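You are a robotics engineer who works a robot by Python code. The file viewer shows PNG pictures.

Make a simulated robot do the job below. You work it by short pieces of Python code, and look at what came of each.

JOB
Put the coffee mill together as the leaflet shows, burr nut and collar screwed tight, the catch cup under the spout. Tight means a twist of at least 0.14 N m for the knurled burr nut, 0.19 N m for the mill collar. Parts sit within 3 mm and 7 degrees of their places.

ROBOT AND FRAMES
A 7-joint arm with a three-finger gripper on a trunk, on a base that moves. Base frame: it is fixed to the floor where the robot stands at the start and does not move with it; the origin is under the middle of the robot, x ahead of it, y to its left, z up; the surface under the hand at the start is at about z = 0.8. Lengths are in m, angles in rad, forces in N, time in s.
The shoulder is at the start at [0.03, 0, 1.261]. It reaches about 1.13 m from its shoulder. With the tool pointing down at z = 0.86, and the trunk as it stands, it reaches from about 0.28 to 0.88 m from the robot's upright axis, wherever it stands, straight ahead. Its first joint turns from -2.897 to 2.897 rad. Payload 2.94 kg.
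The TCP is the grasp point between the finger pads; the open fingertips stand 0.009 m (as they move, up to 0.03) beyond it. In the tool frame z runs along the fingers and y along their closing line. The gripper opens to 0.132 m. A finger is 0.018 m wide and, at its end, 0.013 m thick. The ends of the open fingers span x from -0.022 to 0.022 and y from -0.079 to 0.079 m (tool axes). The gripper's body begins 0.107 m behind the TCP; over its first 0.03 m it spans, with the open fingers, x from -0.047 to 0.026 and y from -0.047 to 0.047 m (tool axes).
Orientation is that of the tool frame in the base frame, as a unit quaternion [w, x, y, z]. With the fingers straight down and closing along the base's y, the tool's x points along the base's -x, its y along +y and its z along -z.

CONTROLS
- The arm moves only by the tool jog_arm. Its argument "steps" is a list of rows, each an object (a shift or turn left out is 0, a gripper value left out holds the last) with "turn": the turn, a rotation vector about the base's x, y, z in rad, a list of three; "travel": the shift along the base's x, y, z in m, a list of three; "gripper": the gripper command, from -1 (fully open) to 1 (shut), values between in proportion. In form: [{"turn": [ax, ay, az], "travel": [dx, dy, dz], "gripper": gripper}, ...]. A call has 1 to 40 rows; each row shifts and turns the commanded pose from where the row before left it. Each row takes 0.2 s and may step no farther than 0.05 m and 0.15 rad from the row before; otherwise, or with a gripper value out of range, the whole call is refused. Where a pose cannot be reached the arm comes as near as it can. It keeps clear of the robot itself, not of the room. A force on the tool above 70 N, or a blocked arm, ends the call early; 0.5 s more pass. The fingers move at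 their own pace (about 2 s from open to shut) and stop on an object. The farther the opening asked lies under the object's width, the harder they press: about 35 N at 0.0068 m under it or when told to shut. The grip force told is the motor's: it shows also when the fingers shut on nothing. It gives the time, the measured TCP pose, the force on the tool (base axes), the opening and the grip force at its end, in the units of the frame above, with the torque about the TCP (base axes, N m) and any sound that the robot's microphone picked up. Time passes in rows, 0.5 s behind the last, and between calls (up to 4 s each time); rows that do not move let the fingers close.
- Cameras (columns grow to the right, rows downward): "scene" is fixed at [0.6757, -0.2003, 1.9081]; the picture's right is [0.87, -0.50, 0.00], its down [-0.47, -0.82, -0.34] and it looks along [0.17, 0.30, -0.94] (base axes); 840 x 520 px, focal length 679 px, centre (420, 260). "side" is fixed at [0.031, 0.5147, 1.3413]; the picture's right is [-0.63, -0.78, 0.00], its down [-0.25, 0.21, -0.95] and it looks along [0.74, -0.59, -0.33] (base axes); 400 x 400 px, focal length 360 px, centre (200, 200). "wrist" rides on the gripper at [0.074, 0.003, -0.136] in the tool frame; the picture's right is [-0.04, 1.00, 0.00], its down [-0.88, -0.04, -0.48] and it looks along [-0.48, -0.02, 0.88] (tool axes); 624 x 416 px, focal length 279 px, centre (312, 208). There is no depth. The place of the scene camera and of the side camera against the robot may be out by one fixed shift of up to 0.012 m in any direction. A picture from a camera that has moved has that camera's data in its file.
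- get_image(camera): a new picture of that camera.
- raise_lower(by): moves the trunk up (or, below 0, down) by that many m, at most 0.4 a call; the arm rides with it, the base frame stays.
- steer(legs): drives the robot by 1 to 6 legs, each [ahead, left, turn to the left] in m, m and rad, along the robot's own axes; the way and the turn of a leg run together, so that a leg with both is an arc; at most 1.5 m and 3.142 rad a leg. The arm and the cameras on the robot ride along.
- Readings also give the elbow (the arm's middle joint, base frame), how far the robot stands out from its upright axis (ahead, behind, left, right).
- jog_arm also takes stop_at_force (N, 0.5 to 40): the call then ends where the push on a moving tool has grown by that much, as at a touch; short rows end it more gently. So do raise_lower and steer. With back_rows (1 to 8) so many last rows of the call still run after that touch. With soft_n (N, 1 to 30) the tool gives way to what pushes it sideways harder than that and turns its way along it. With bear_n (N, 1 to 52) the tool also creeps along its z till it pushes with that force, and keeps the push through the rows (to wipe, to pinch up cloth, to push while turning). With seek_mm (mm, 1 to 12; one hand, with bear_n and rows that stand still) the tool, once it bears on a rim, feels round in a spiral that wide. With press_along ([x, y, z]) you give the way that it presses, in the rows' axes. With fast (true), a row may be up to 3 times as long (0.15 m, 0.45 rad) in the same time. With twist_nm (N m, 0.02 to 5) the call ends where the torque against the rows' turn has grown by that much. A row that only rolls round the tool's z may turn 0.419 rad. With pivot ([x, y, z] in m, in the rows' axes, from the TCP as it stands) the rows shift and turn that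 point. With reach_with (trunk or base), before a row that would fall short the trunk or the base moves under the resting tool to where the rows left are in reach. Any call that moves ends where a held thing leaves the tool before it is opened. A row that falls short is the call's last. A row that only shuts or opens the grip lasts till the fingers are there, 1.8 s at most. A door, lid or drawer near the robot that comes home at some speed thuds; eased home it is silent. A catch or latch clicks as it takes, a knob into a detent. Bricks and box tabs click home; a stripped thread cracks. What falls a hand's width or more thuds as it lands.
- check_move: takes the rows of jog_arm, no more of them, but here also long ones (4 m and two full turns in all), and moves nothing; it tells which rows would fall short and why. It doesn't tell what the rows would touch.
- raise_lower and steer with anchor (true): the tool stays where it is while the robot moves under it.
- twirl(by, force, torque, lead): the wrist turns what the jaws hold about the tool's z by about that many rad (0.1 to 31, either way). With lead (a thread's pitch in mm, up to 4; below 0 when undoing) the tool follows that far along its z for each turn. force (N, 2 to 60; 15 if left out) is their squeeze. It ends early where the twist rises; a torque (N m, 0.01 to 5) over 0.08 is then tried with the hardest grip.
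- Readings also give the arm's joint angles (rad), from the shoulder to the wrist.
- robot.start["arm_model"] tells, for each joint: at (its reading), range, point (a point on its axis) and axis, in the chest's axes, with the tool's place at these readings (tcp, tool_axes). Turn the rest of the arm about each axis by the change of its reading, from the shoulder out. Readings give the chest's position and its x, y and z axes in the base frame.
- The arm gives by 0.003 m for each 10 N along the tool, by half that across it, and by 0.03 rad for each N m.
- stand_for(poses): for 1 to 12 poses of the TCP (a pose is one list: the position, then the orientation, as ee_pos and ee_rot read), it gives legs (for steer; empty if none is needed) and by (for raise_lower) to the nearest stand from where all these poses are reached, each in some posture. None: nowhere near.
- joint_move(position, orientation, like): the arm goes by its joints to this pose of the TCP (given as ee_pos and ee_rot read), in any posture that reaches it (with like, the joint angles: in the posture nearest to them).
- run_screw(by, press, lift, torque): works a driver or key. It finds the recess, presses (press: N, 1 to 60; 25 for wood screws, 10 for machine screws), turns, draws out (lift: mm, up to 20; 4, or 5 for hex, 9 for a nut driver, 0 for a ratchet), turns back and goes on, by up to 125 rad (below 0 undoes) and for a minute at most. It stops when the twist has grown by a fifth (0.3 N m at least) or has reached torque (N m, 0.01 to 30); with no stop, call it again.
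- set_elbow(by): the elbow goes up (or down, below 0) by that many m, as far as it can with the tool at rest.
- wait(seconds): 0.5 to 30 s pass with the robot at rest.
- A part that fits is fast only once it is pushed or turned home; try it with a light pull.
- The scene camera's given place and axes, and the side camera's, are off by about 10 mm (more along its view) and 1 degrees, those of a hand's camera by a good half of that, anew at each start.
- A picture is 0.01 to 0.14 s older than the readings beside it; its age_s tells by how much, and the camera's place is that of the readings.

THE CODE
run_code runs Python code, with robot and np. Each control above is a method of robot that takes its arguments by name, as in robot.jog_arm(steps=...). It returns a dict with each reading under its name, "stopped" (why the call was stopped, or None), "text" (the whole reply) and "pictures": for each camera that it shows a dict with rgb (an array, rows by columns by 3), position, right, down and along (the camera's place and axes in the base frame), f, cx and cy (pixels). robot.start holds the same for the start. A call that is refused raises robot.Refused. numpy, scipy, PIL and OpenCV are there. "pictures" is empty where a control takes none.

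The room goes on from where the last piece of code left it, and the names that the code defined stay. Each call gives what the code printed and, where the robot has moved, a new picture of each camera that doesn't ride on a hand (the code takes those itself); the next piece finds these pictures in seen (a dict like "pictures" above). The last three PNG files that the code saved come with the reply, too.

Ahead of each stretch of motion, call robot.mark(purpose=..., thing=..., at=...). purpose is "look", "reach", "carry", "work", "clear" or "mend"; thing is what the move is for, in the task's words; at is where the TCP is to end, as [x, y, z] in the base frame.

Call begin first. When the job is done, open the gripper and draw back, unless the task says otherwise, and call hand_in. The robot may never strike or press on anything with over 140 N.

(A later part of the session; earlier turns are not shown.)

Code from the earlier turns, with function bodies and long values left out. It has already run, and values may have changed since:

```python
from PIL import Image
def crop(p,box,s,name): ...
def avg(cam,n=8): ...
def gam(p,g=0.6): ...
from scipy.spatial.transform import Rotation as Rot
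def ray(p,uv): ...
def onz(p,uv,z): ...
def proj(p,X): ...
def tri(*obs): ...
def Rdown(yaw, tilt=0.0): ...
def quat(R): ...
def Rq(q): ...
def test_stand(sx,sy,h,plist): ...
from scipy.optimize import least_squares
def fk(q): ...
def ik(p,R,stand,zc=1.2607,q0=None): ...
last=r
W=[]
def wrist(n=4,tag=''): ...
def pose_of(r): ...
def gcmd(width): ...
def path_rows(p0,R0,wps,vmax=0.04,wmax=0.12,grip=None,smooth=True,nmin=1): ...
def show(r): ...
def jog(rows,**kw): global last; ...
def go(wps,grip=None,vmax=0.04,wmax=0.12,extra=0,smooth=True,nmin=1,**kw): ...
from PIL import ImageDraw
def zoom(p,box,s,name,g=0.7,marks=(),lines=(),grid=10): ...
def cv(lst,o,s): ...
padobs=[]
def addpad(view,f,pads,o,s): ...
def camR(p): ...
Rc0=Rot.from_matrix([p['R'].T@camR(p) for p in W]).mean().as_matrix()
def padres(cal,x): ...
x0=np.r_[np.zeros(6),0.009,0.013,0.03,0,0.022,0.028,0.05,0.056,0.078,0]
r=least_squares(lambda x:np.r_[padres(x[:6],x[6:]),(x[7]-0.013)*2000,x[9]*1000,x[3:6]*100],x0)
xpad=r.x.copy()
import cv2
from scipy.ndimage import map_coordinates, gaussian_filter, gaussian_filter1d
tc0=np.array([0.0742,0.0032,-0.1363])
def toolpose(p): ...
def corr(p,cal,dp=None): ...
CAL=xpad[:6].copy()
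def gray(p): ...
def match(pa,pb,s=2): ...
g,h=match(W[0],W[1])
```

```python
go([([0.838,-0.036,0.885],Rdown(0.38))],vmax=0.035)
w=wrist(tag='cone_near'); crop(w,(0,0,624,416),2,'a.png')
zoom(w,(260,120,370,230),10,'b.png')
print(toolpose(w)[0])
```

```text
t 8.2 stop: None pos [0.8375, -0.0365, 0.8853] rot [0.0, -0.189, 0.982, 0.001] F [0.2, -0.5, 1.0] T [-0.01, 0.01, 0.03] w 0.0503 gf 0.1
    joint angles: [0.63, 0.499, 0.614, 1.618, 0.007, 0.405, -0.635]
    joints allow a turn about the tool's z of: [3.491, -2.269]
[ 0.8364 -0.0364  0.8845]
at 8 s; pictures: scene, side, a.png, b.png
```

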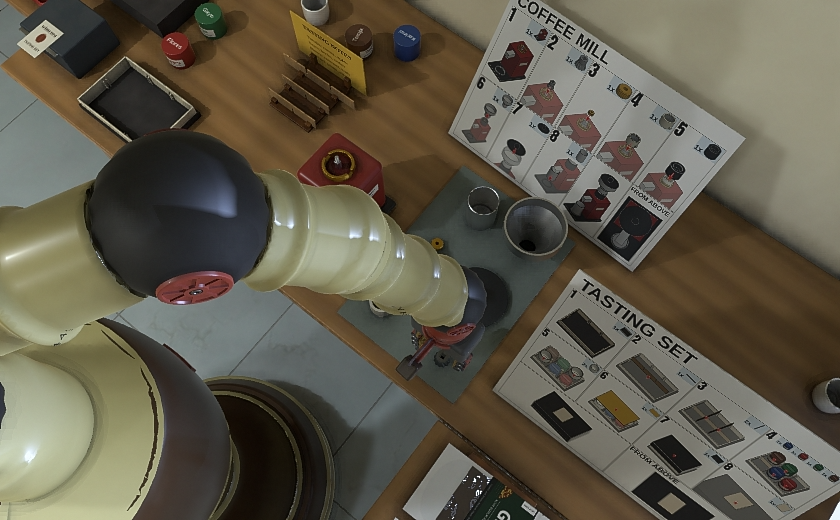

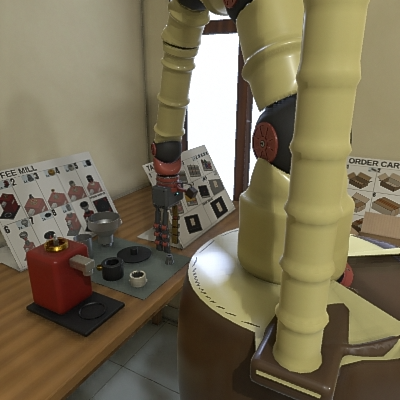

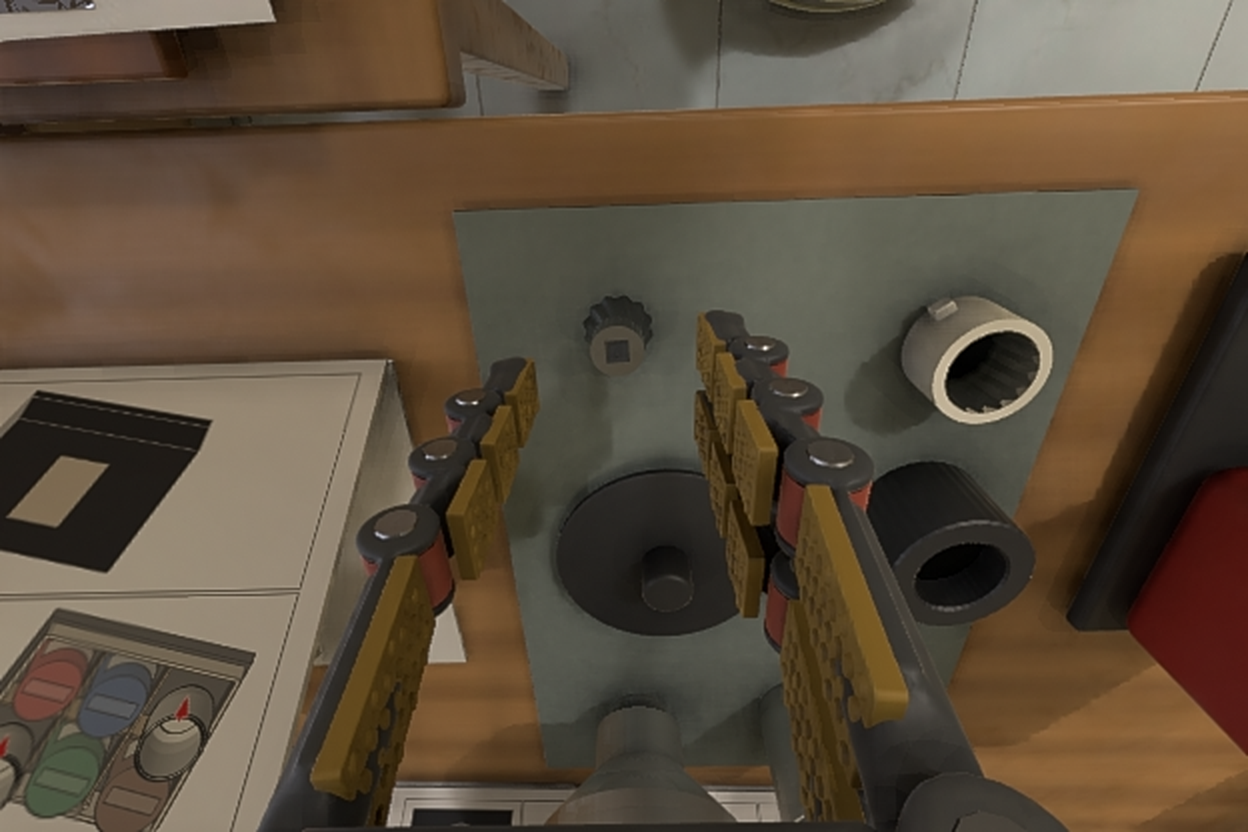

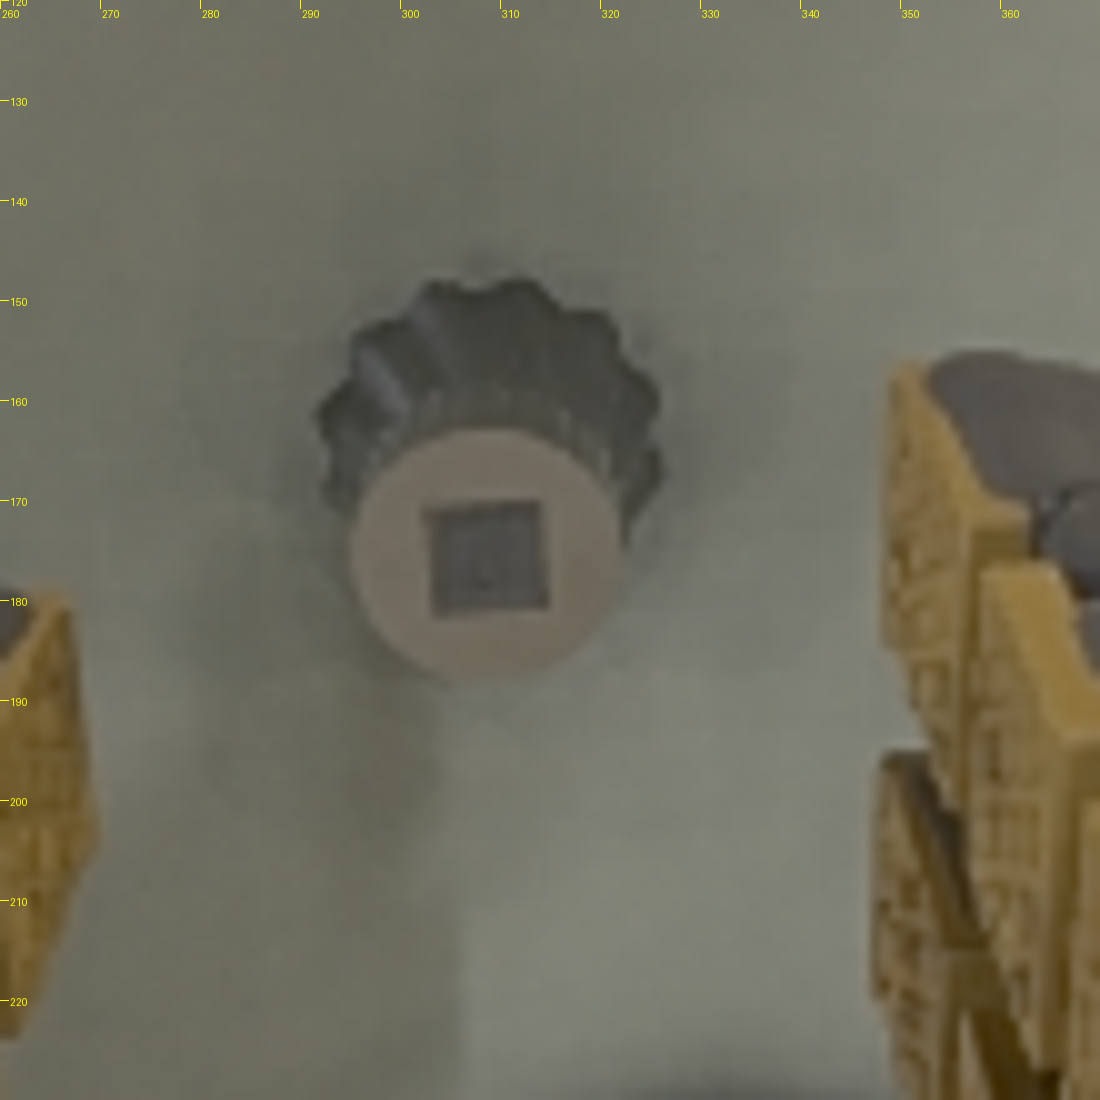

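```python
def circ(c,ang): return np.stack([c[0]+c[3]*np.cos(ang),c[1]+c[3]*np.sin(ang),np.full(len(ang),c[2])],1)
def onzN(p,uv,z):
    uv=np.atleast_2d(uv); d=np.array(p['along'])+np.outer((uv[:,0]-p['cx'])/p['f'],p['right'])+np.outer((uv[:,1]-p['cy'])/p['f'],p['down'])
    return p['position']+d*((z-p['position'][2])/d[:,2])[:,None]
def sample(p,uv):
    a=p['f32']; return np.stack([map_coordinates(a[...,k],[uv[...,1]-.5,uv[...,0]-.5],order=1,mode='nearest') for k in range(3)],-1)
def edges(p,P,N,rng=2.5,pol=0,thr=2.0):
    ts=np.arange(-rng-1,rng+1.01,0.25)
    v=sample(p,P[:,None,:]+N[:,None,:]*ts[None,:,None])
    gd=gaussian_filter1d(v,2,axis=1,order=1)*4
    m=np.linalg.norm(gd,axis=2)/np.sqrt(3)
    if pol: m=m*(np.sign(gd.sum(2))==pol)
    m[:,:4]=0;m[:,-4:]=0
    out=[]
    for i in range(len(P)):
        k=m[i].argmax()
        if m[i,k]<thr or k<=4 or k>=len(ts)-5: continue
        a,b,c=m[i,k-1:k+2]; d=0.5*(a-c)/(a-2*b+c) if a-2*b+c<0 else 0
        q=P[i]+N[i]*(ts[k]+0.25*d)
        if 1<q[0]<p['rgb'].shape[1]-1 and 1<q[1]<p['rgb'].shape[0]-1: out.append(q)
    return np.array(out).reshape(-1,2)
def circ_edges(p,c,rng=2.5,pol=0,thr=2.0,arc=(0,360),n=72):
    ang=np.radians(np.linspace(arc[0],arc[1],n,endpoint=False))
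    P=proj(p,circ(c,ang));T=proj(p,circ(c,ang+1e-3))-P
    N=np.stack([T[:,1],-T[:,0]],1);N/=np.linalg.norm(N,axis=1)[:,None]
    N*=np.sign(np.sum(N*(P-proj(p,c[:3])),1))[:,None]
    return edges(p,P,N,rng,pol,thr)
def circ_res(p,c,uv):
    if len(uv)==0: return np.zeros(0)
    X=onzN(p,uv,c[2]); a=np.arctan2(X[:,1]-c[1],X[:,0]-c[0])
    P=proj(p,circ(c,a));T=proj(p,circ(c,a+1e-3))-P
    N=np.stack([T[:,1],-T[:,0]],1);N/=np.linalg.norm(N,axis=1)[:,None]
    return np.sum((uv-P)*N,1)
V=[corr(p,CAL) for p in W]
for n,obs in {'cone':[(285.7,124.0),(299.2,138.2),(308.6,175.4)],'ring':[(356.2,128.3),(412.2,143.8),(496,185.5)],'knob':[(298.7,181.2),(316.9,223.3),(333.5,295)],'matFR':[(254.8,98.2),(249.3,95.7),(226.5,105.5)],'matFL':[(383.1,93.8),(456.2,88.6),(569.5,94.5)]}.items():
    print(n,tri(*zip(V,obs)))
print('collar',tri((V[0],(356.8,172.5)),(V[2],(481,286))))
print('hopper',tri((V[0],(293,250.3)),(V[1],(309,328))))
print('cup',onz(V[0],(338.8,241),0.872),'nut',onz(V[0],(349.5,191.7),0.812))
for uv in [(302.2,170.8),(314.1,169.9),(314.9,180.6),(303.2,181.7),(295,175.5),(322.2,175.5)]: print(onz(V[2],uv,0.829))
```

```text
cone (array([ 0.8418, -0.0357,  0.8179]), [array([ 0.4, -0. ]), array([-0.3, -0.3]), array([-0.7,  0.6])])
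ring (array([0.7993, 0.0952, 0.8288]), [array([ 0.3, -0.7]), array([ 0.1, -0.2]), array([-1.2,  1.9])])
knob (array([0.9468, 0.0263, 0.8248]), [array([0.2, 0.2]), array([ 0.1, -0.6]), array([-0.5,  0.6])])
matFR (array([ 0.8204, -0.1102,  0.789 ]), [array([-0. , -0.8]), array([-0.5,  0. ]), array([0.9, 1.9])])
matFL (array([0.7269, 0.1231, 0.8   ]), [array([ 0.1, -0.4]), array([-0.1, -0.5]), array([-0.5,  1.9])])
collar (array([0.8782, 0.1306, 0.8425]), [array([ 0.6, -0.6]), array([-1.6,  1.3])])
hopper (array([1.0686, 0.058 , 0.903 ]), [array([ 0.1, -0. ]), array([-0.1,  0. ])])
cup [1.0326 0.1508 0.872 ] nut [0.9373 0.1424 0.812 ]
[ 0.8349 -0.0422  0.829 ]
[ 0.8314 -0.0344  0.829 ]
[ 0.839 -0.031  0.829]
[ 0.8427 -0.0388  0.829 ]
[ 0.8401 -0.0459  0.829 ]
[ 0.8334 -0.0274  0.829 ]
at 8 s; pictures: none, as the robot has not moved
```

```python
C={'cone':[0.838,-0.0365,0.828,0.0098],'ring_o':[0.7993,0.0952,0.829,0.0215],'ring_i':[0.7993,0.0952,0.829,0.0155],'lid':[0.944,0.025,0.808,0.052],'knob':[0.944,0.025,0.831,0.0115],
'collar_o':[0.8782,0.1306,0.8435,0.0285],'collar_i':[0.8782,0.1306,0.8435,0.0175],'hopper':[1.0686,0.058,0.903,0.049],'cup':[1.0326,0.1508,0.872,0.026],'nut':[0.9373,0.1424,0.812,0.0105]}
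C={k:np.array(v) for k,v in C.items()}
A=np.linspace(0,2*np.pi,60)
def overlay(i,box,s,name,names=None,p=None):
    p=p or V[i]
    return zoom(p,box,s,name,lines=[proj(p,circ(C[k],A)) for k in (names or C)],grid=20)
overlay(0,(250,85,400,275),6,'a.png');overlay(1,(240,80,470,360),4,'b.png');overlay(2,(260,130,540,330),5,'c.png')
```

```text
at 8 s; pictures: a.png, b.png, c.png
```

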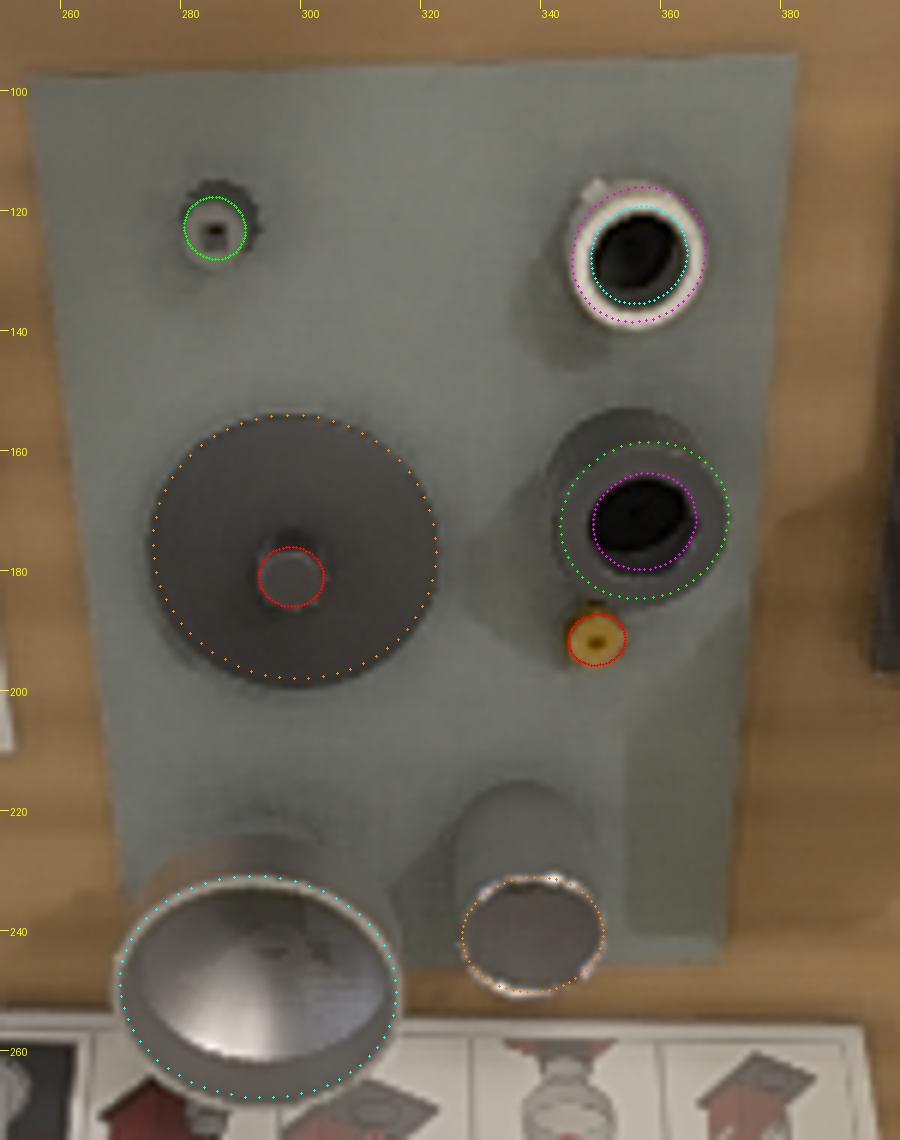

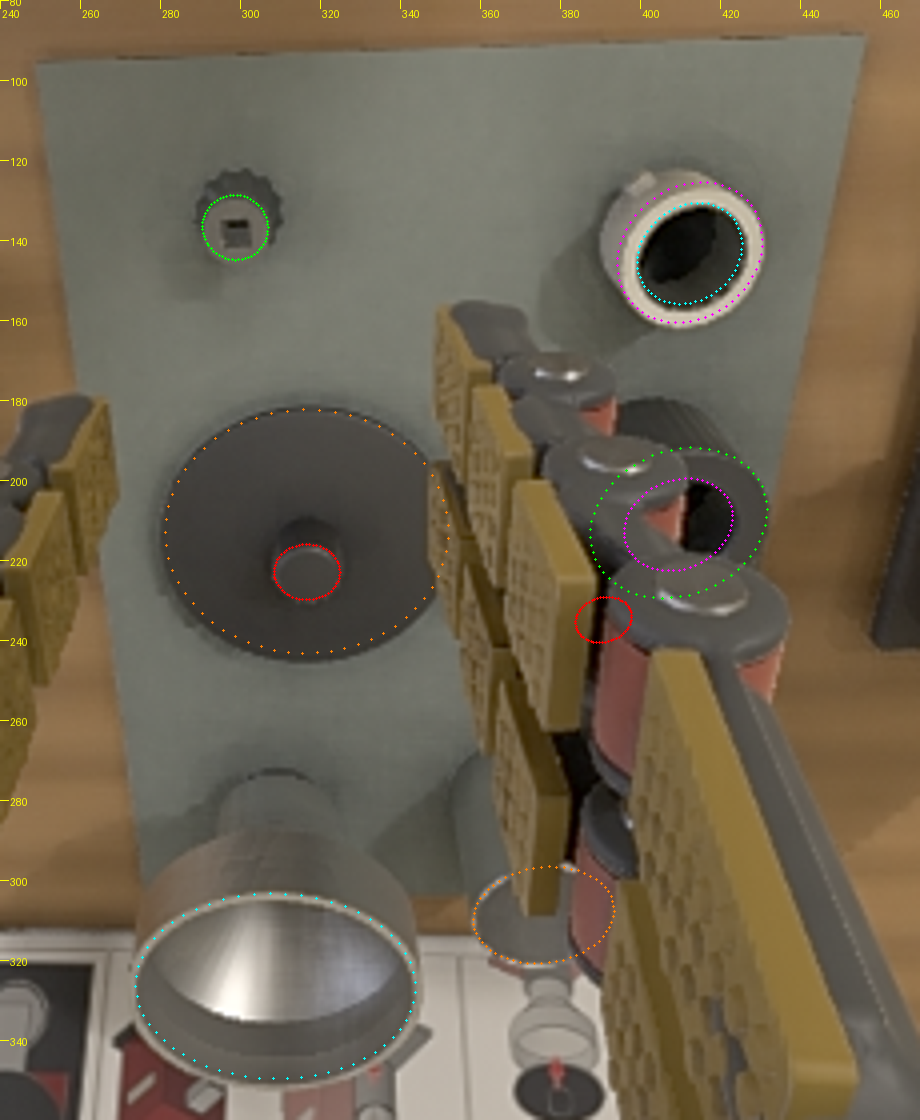

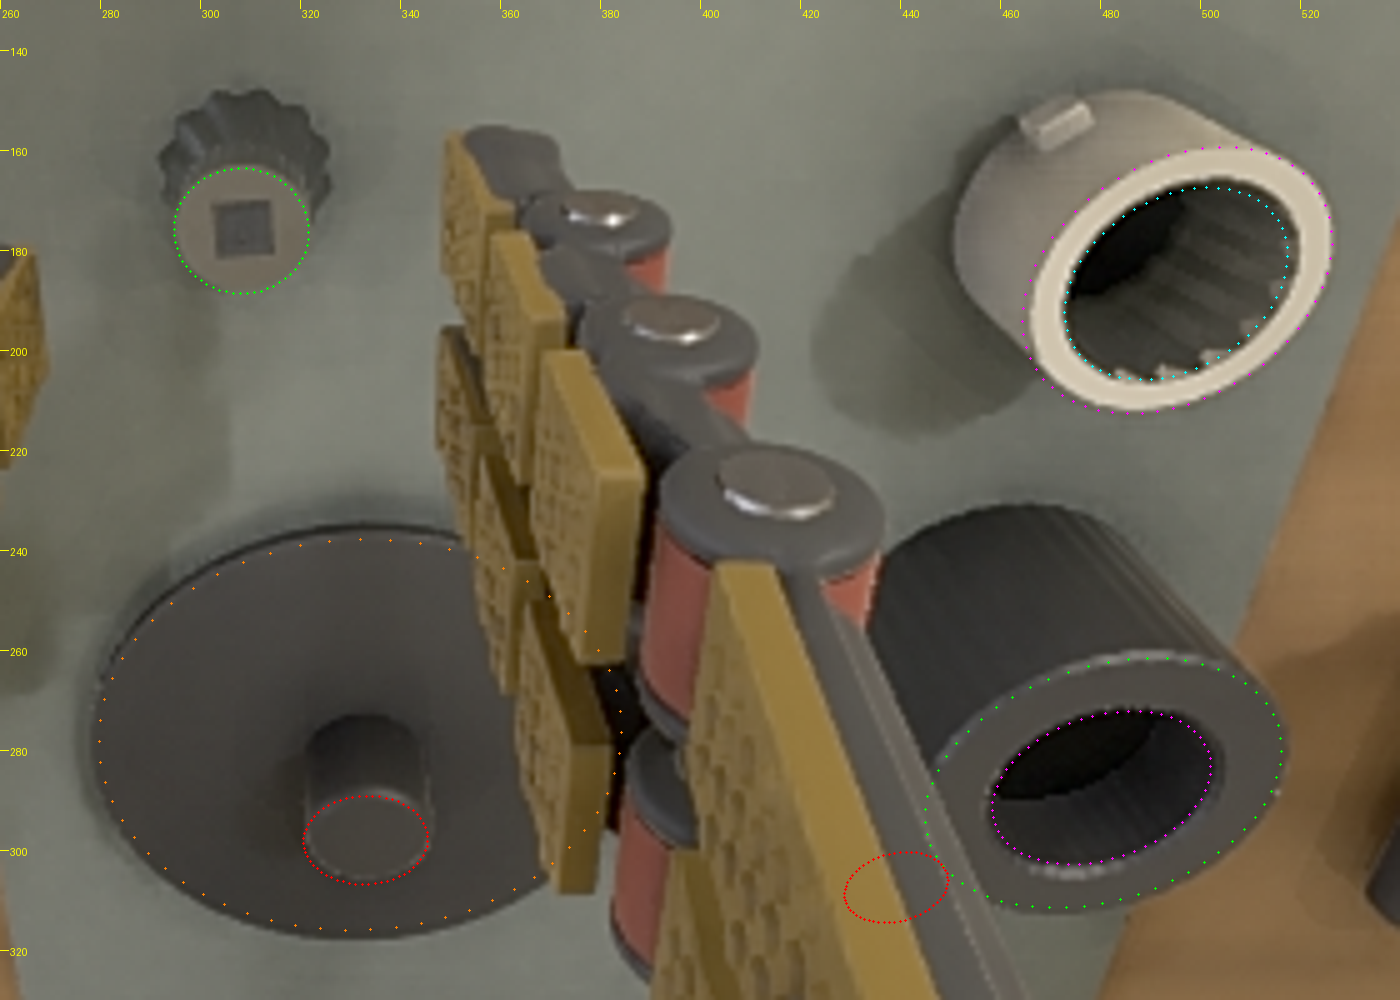

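```python
from scipy.sparse import lil_matrix
DP={i:np.zeros(6) for i in range(len(W))}
PT=[]   # point tracks: dict(X=, obs=[(view,uv)], sig=)
CO={}   # (circle,view)-> edge pixels
def view(i): return corr(W[i],CAL,DP.get(i))
def add_sift(i,j,thr=2.5,maxn=80):
    g,h=match(W[i],W[j]); a,b=view(i),view(j); L=[];seen_=set()
    for u,v in zip(g,h):
        if np.linalg.norm(u-v)<1.5 or tuple(np.round(u)) in seen_: continue
        X,rs=tri((a,u),(b,v))
        if np.linalg.norm(rs)<thr and -0.05<X[2]<1.12 and (X-a['position'])@a['along']>0.1 and (X-b['position'])@b['along']>0.1:
            L.append(dict(X=X,obs=[(i,u),(j,v)],sig=0.35)); seen_.add(tuple(np.round(u)))
    rs=np.random.RandomState(0); rs.shuffle(L); PT.extend(L[:maxn]); print('sift',i,j,len(L))
def add_pt(name,obs,sig=0.3,z=None):
    X=tri(*[(view(i),np.array(u)) for i,u in obs])[0]; PT.append(dict(X=X,obs=[(i,np.array(u,float)) for i,u in obs],sig=sig,name=name,z=z))
def get_edges(k,i,**kw):
    CO[(k,i)]=circ_edges(view(i),C[k],**kw); return len(CO[(k,i)])
CON=[] # extra constraints: functions of (C)-> residual list
def BA(free_cal=True,verbose=True):
    global CAL,xpad
    vs=sorted(DP); ck=sorted({k for k,i in CO})
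    x0=np.r_[CAL,xpad[6:],np.concatenate([DP[i] for i in vs]),np.concatenate([C[k] for k in ck])]
    n1=16;n2=n1+6*len(vs)
    C0={k:C[k].copy() for k in C}
    def un(x):
        return x[:6],{i:x[n1+6*a:n1+6*a+6] for a,i in enumerate(vs)},{**C,**{k:x[n2+4*a:n2+4*a+4] for a,k in enumerate(ck)}}
    groups={}
    for t in PT: groups.setdefault(tuple(i for i,u in t['obs']),[]).append(t)
    def f(x,store=False):
        cal,dp,cc=un(x); Vv={i:corr(W[i],cal,dp[i]) for i in vs}
        out=[padres(cal,x[6:16])/1.5,[(x[7]-0.013)/0.0003,x[15]/0.02],cal[:3]/0.01,cal[3:]/0.005]
        for i in vs: out+=[dp[i][:3]/0.002,dp[i][3:]/0.0006]
        for key,ts in groups.items():
            A_=0;b_=0;U=[]
            for a,i in enumerate(key):
                p=Vv[i];uv=np.array([t['obs'][a][1] for t in ts]);U.append(uv)
                d=p['along']+np.outer((uv[:,0]-312)/p['f'],p['right'])+np.outer((uv[:,1]-208)/p['f'],p['down']);d/=np.linalg.norm(d,axis=1)[:,None]
                wt=1/np.sum((np.array([t['X'] for t in ts])-p['position'])**2,1)
                M=(np.eye(3)-d[:,:,None]*d[:,None,:])*wt[:,None,None];A_=A_+M;b_=b_+M@p['position']
            X=np.linalg.solve(A_,b_[...,None])[...,0]; sg=np.array([t['sig'] for t in ts])[:,None]
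            for a,i in enumerate(key): out.append(((proj(Vv[i],X)-U[a])/sg).ravel())
            if store:
                for t,xx in zip(ts,X): t['X']=xx
        for (k,i),uv in CO.items():
            rr=circ_res(Vv[i],cc[k],uv); out.append(rr/0.6)
            if store and verbose: print(k,i,len(rr),np.round(np.sqrt(np.mean(rr**2)),2) if len(rr) else '',end='; ')
        for k in ck: out.append((cc[k]-C0[k])/0.02)
        for c in CON: out.append(c(cc))
        return np.concatenate([np.ravel(o) for o in out])
    r=least_squares(f,x0,loss='soft_l1',x_scale=0.001,max_nfev=25)
    f(r.x,True)
    cal,dp,cc=un(r.x); CAL=cal.copy(); xpad=r.x[:16].copy(); DP.update(dp); C.update(cc)
    sd=np.sqrt(np.diag(np.linalg.inv(r.jac.T@r.jac)))
    print('\nCAL',CAL,'sd',sd[:6]); print('pad',xpad[6:])
    if verbose:
        for i in vs: print(i,W[i]['tag'],DP[i])
        for a,k in enumerate(ck): print(k,C[k],sd[n2+4*a:n2+4*a+4])
        for t in PT:
            if 'name' in t: print(t['name'],t['X'])
add_sift(0,1);add_sift(1,2,4);add_sift(0,2,4)
add_pt('matFR',[(0,(254.8,98.0)),(1,(249.3,95.4)),(2,(226.5,105.5))]);add_pt('matFL',[(0,(383.1,93.8)),(1,(456.2,88.6)),(2,(569.5,94.5))])
add_pt('cone',[(0,(285.7,124.0)),(1,(299.2,138.2)),(2,(308.6,175.5))])
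C['ring_o'][3]=0.021;C['ring_i'][3]=0.016
for it in range(2):
    for i in range(3):
        get_edges('ring_o',i,pol=-1,rng=2);get_edges('ring_i',i,pol=1,rng=2,arc=(100,330))
    get_edges('lid',0,pol=1,rng=2,arc=(-70,110));get_edges('lid',1,pol=1,rng=2,arc=(-70,60));get_edges('lid',2,pol=1,rng=2,arc=(-70,50))
    get_edges('cone',1,pol=-1,rng=1.5,arc=(120,290));get_edges('cone',2,pol=-1,rng=1.5,arc=(120,290))
    get_edges('hopper',0,pol=1,rng=1.5);get_edges('hopper',1,pol=1,rng=1.5)
    CON=[lambda c:(c['ring_o'][:3]-c['ring_i'][:3])/0.0002]
    BA(verbose=it==1)
```

```text
sift 0 1 142
sift 1 2 46
sift 0 2 13

CAL [ 0.0077 -0.0061 -0.005   0.0028  0.0032  0.0033] sd [0.0022 0.0025 0.0025 0.0004 0.0005 0.001 ]
pad [0.0087 0.013  0.0304 0.0011 0.0253 0.0314 0.0514 0.0578 0.0773 0.0299]
ring_o 0 72 0.26; ring_i 0 72 0.17; ring_o 1 71 0.26; ring_i 1 72 0.13; ring_o 2 71 0.2; ring_i 2 72 0.16; lid 0 69 0.12; lid 1 69 0.15; lid 2 72 0.15; cone 1 72 0.22; cone 2 72 0.27; hopper 0 72 0.28; hopper 1 72 0.15; 
CAL [ 0.0076 -0.006  -0.0051  0.0028  0.0032  0.0033] sd [0.0021 0.0023 0.0024 0.0004 0.0004 0.001 ]
pad [0.0087 0.013  0.0304 0.0011 0.0253 0.0314 0.0514 0.0578 0.0773 0.0297]
0 high [ 0.0011 -0.0004 -0.0004 -0.     -0.0003  0.0002]
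1 cone_mid [-0.0015  0.0001  0.0013 -0.0002  0.0001 -0.0005]
2 cone_near [ 0.0004  0.0003 -0.001   0.0002  0.0001  0.0002]
cone [ 0.8373 -0.036   0.8276  0.0101] [0.0009 0.0006 0.0019 0.0001]
hopper [1.07   0.0595 0.901  0.0489] [0.0014 0.001  0.0015 0.0002]
lid [0.9425 0.0255 0.8093 0.0538] [0.0011 0.0008 0.0015 0.0003]
ring_i [0.7981 0.0964 0.8294 0.0165] [0.0009 0.0007 0.0014 0.0001]
ring_o [0.7981 0.0963 0.8294 0.0211] [0.0009 0.0007 0.0014 0.0001]
matFR [ 0.8149 -0.1078  0.8038]
matFL [0.7245 0.1232 0.8007]
cone [ 0.8373 -0.0361  0.8267]
at 8 s; pictures: none, as the robot has not moved
```

```python
def here(i=-1):
    v=view(len(W)+i if i<0 else i); return v['tp'],v['tR']
def go_from(p0,R0,wps,grip=None,vmax=0.04,wmax=0.12,tail=(),smooth=True,nmin=1,**kw):
    return jog(path_rows(p0,R0,wps,vmax,wmax,grip,smooth,nmin)+list(tail),**kw)
def wrist(n=6,tag=''):
    p=avg('wrist',n); p['ee']=np.array(last['ee_pos']); p['R']=Rq(last['ee_rot']); p['tag']=tag; p['width']=last['gripper_width']; W.append(p); return p
p0,R0=here(); print(p0,Rot.from_matrix(R0@Rdown(0.38).T).as_rotvec())
go_from(p0,R0,[([0.8375,-0.0365,0.8475],Rdown(0.38))],grip=gcmd(0.036),vmax=0.015,tail=[{},{'gripper':gcmd(0.012)},{}])
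w=wrist(tag='cone_grip'); zoom(w,(240,120,400,280),7,'a.png'); print(toolpose(w)[0])
```

```text
[ 0.8365 -0.0363  0.8847] [-0.0003  0.0004 -0.0005]
t 11.3 stop: None pos [0.8368, -0.037, 0.8493] rot [-0.001, -0.189, 0.982, 0.001] F [0.0, -0.3, -0.2] T [0.01, 0.03, -0.02] w 0.0187 gf 27.1
    mean force: [-0.2, 0.17, -0.18]
    joint angles: [0.628, 0.567, 0.632, 1.576, 0.007, 0.363, -0.634]
    joints allow a turn about the tool's z of: [3.491, -2.269]
[ 0.8374 -0.036   0.8493]
at 11 s; pictures: scene, side, a.png
```

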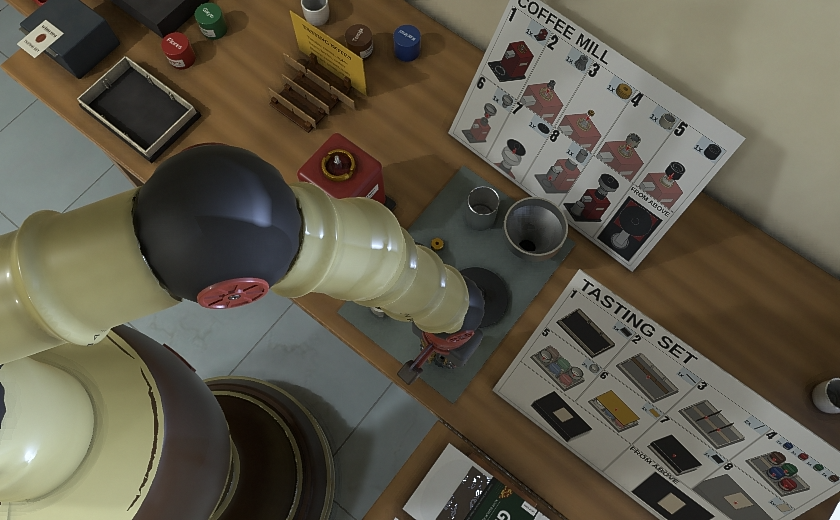

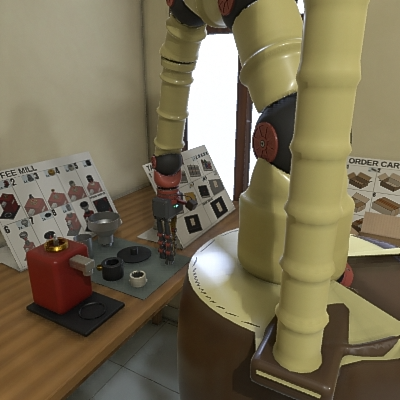

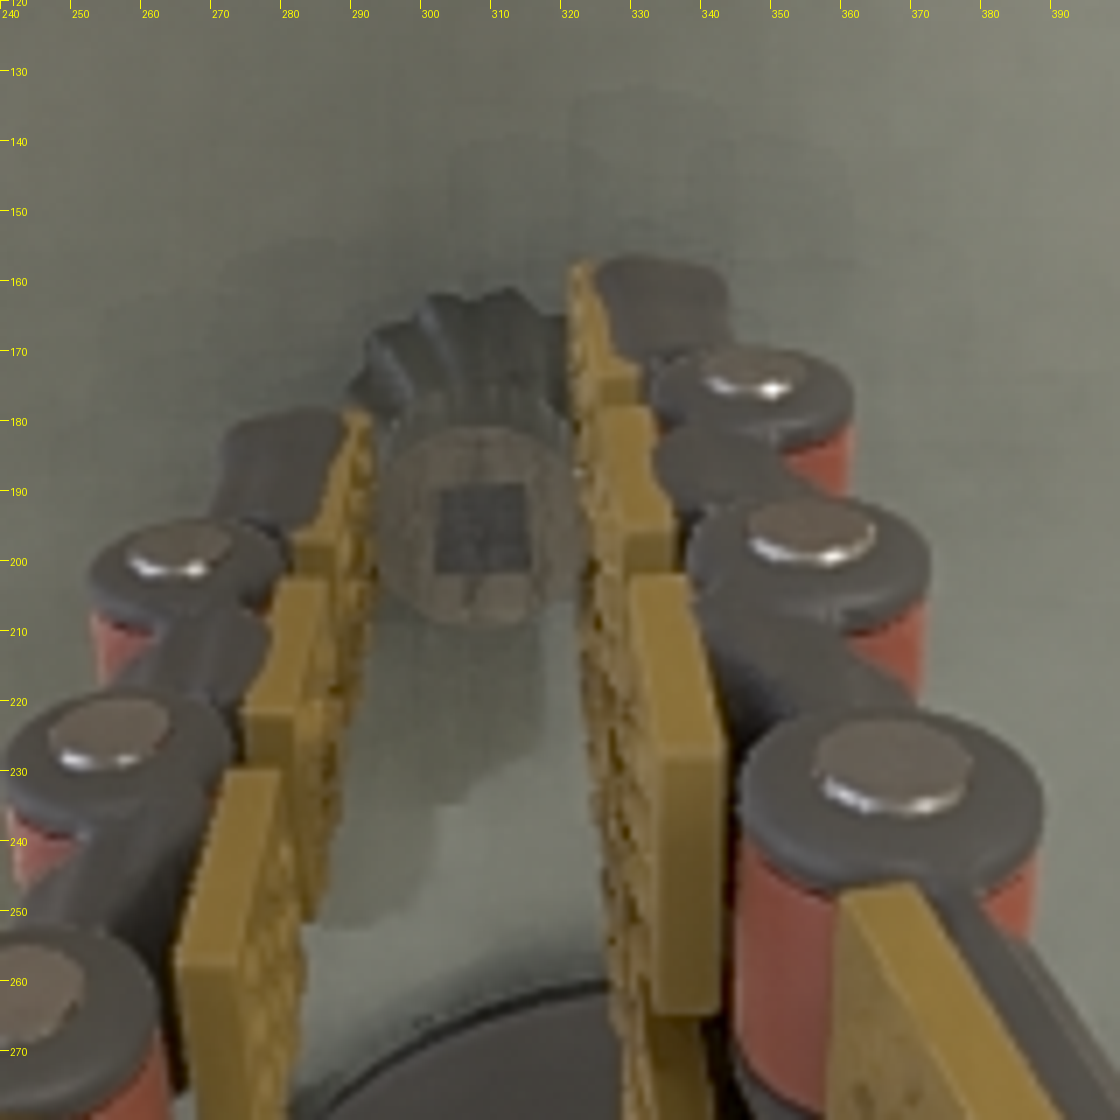

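```python
robot.mark(purpose='carry',thing='cone burr',at=[0.83,0.282,1.005])
go([([0.8375,-0.030,0.93],None),([0.842,0.09,1.085],None),([0.845,0.225,1.105],Rdown(0.38))],vmax=0.04)
w=wrist(tag='mill_1'); crop(w,(0,0,624,416),2,'a.png'); print(toolpose(w)[0])
zoom(w,(280,100,440,230),8,'b.png')
```

```text
t 15.1 stop: None pos [0.843, 0.2253, 1.1036] rot [0.001, -0.189, 0.982, 0.0] F [-0.1, 0.4, 0.3] T [-0.01, 0.0, 0.05] w 0.0187 gf 26.6
    joint angles: [0.138, 0.195, 0.449, 1.698, 0.0, 0.792, -0.136]
    joints allow a turn about the tool's z of: [3.142, -2.793]
[0.8448 0.2269 1.1042]
at 15 s; pictures: scene, side, a.png, b.png
```

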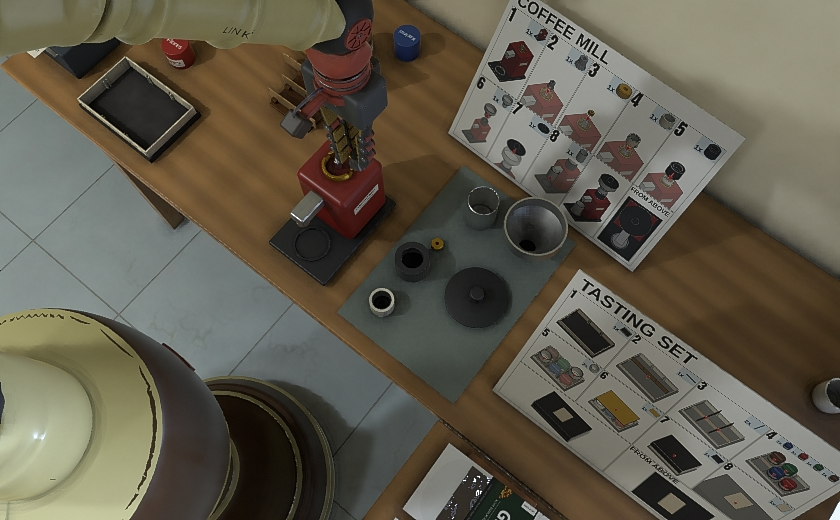

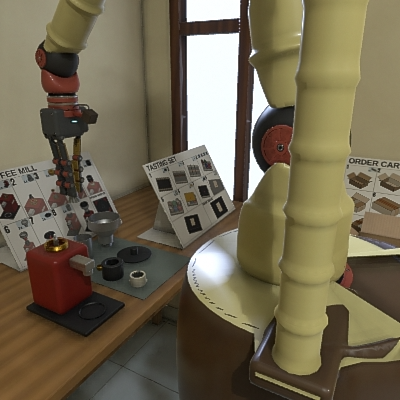

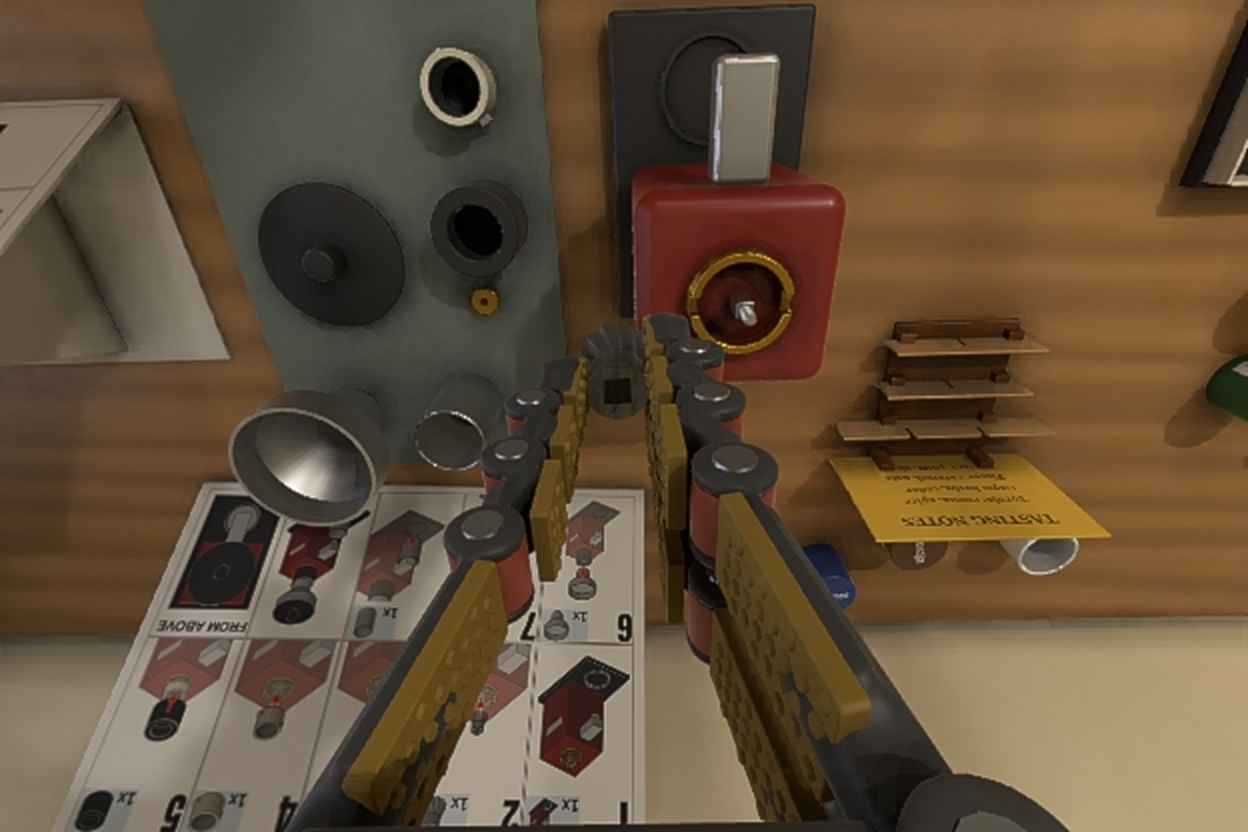

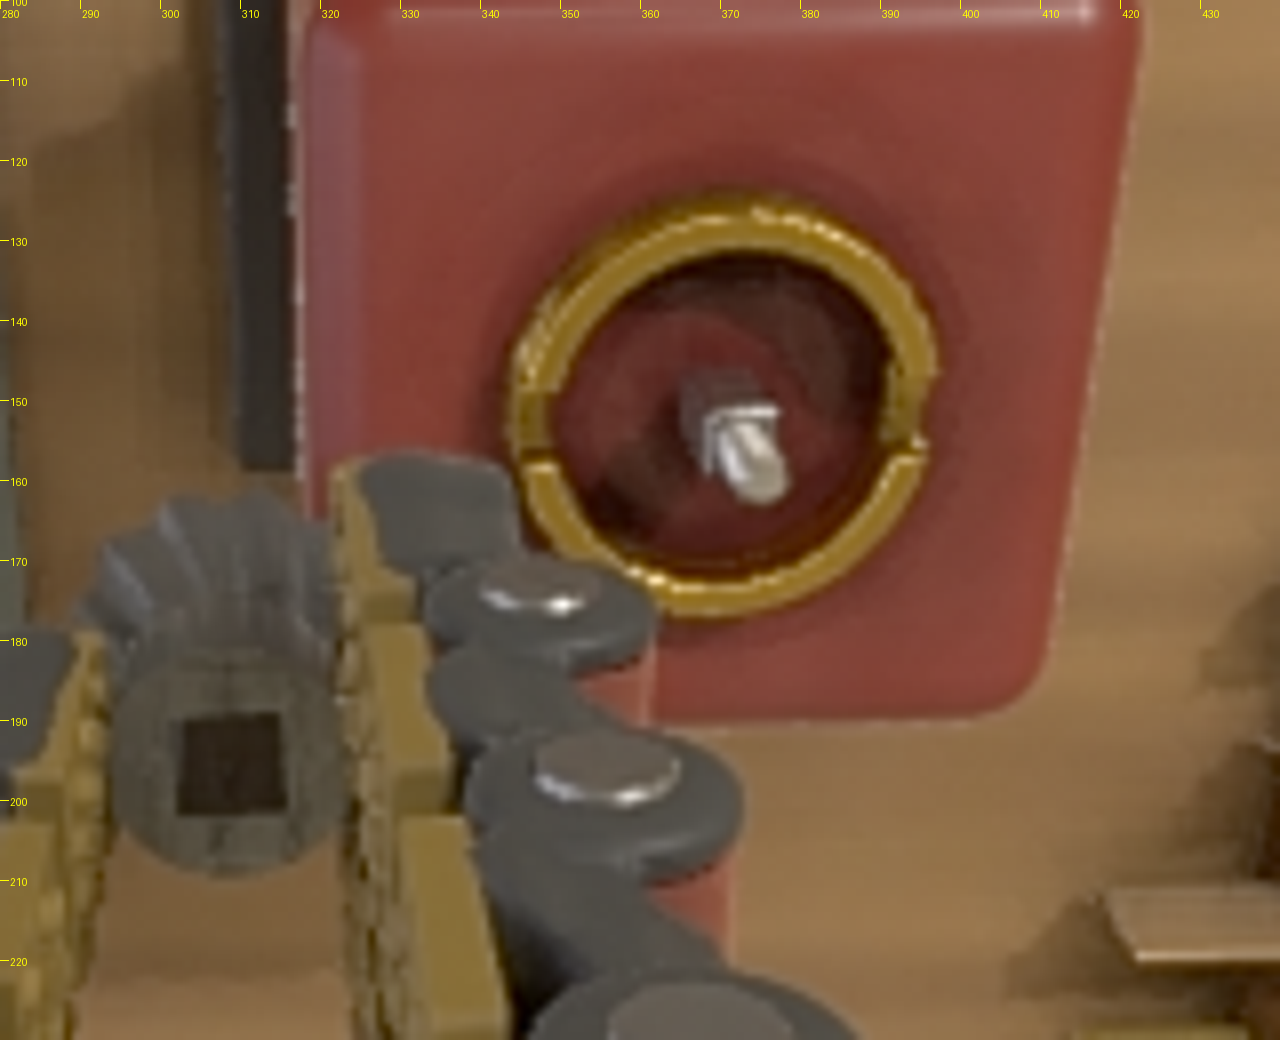

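```python
DP[3]=np.zeros(6);DP[4]=np.zeros(6)
add_sift(0,4,4);add_sift(1,4,4);add_sift(2,3,4)
C['seat_i']=np.array([0.83,0.282,0.965,0.0215]);C['seat_o']=np.array([0.83,0.282,0.965,0.026])
print(onz(view(4),(370.2,151.8),0.965), onz(view(4),(375,159.7),0.987))
C['seat_i'][:3]=C['seat_o'][:3]=onz(view(4),(370.2,151.8),0.965)
overlay(4,(100,10,430,280),4,'a.png',p=view(4));overlay(1,(540,230,624,330),10,'b.png',p=view(1));overlay(3,(240,120,624,416),3,'c.png',p=view(3))
```

```text
sift 0 4 119
sift 1 4 58
sift 2 3 103
[0.8326 0.286  0.965 ] [0.833  0.2869 0.987 ]
at 15 s; pictures: a.png, b.png, c.png
```

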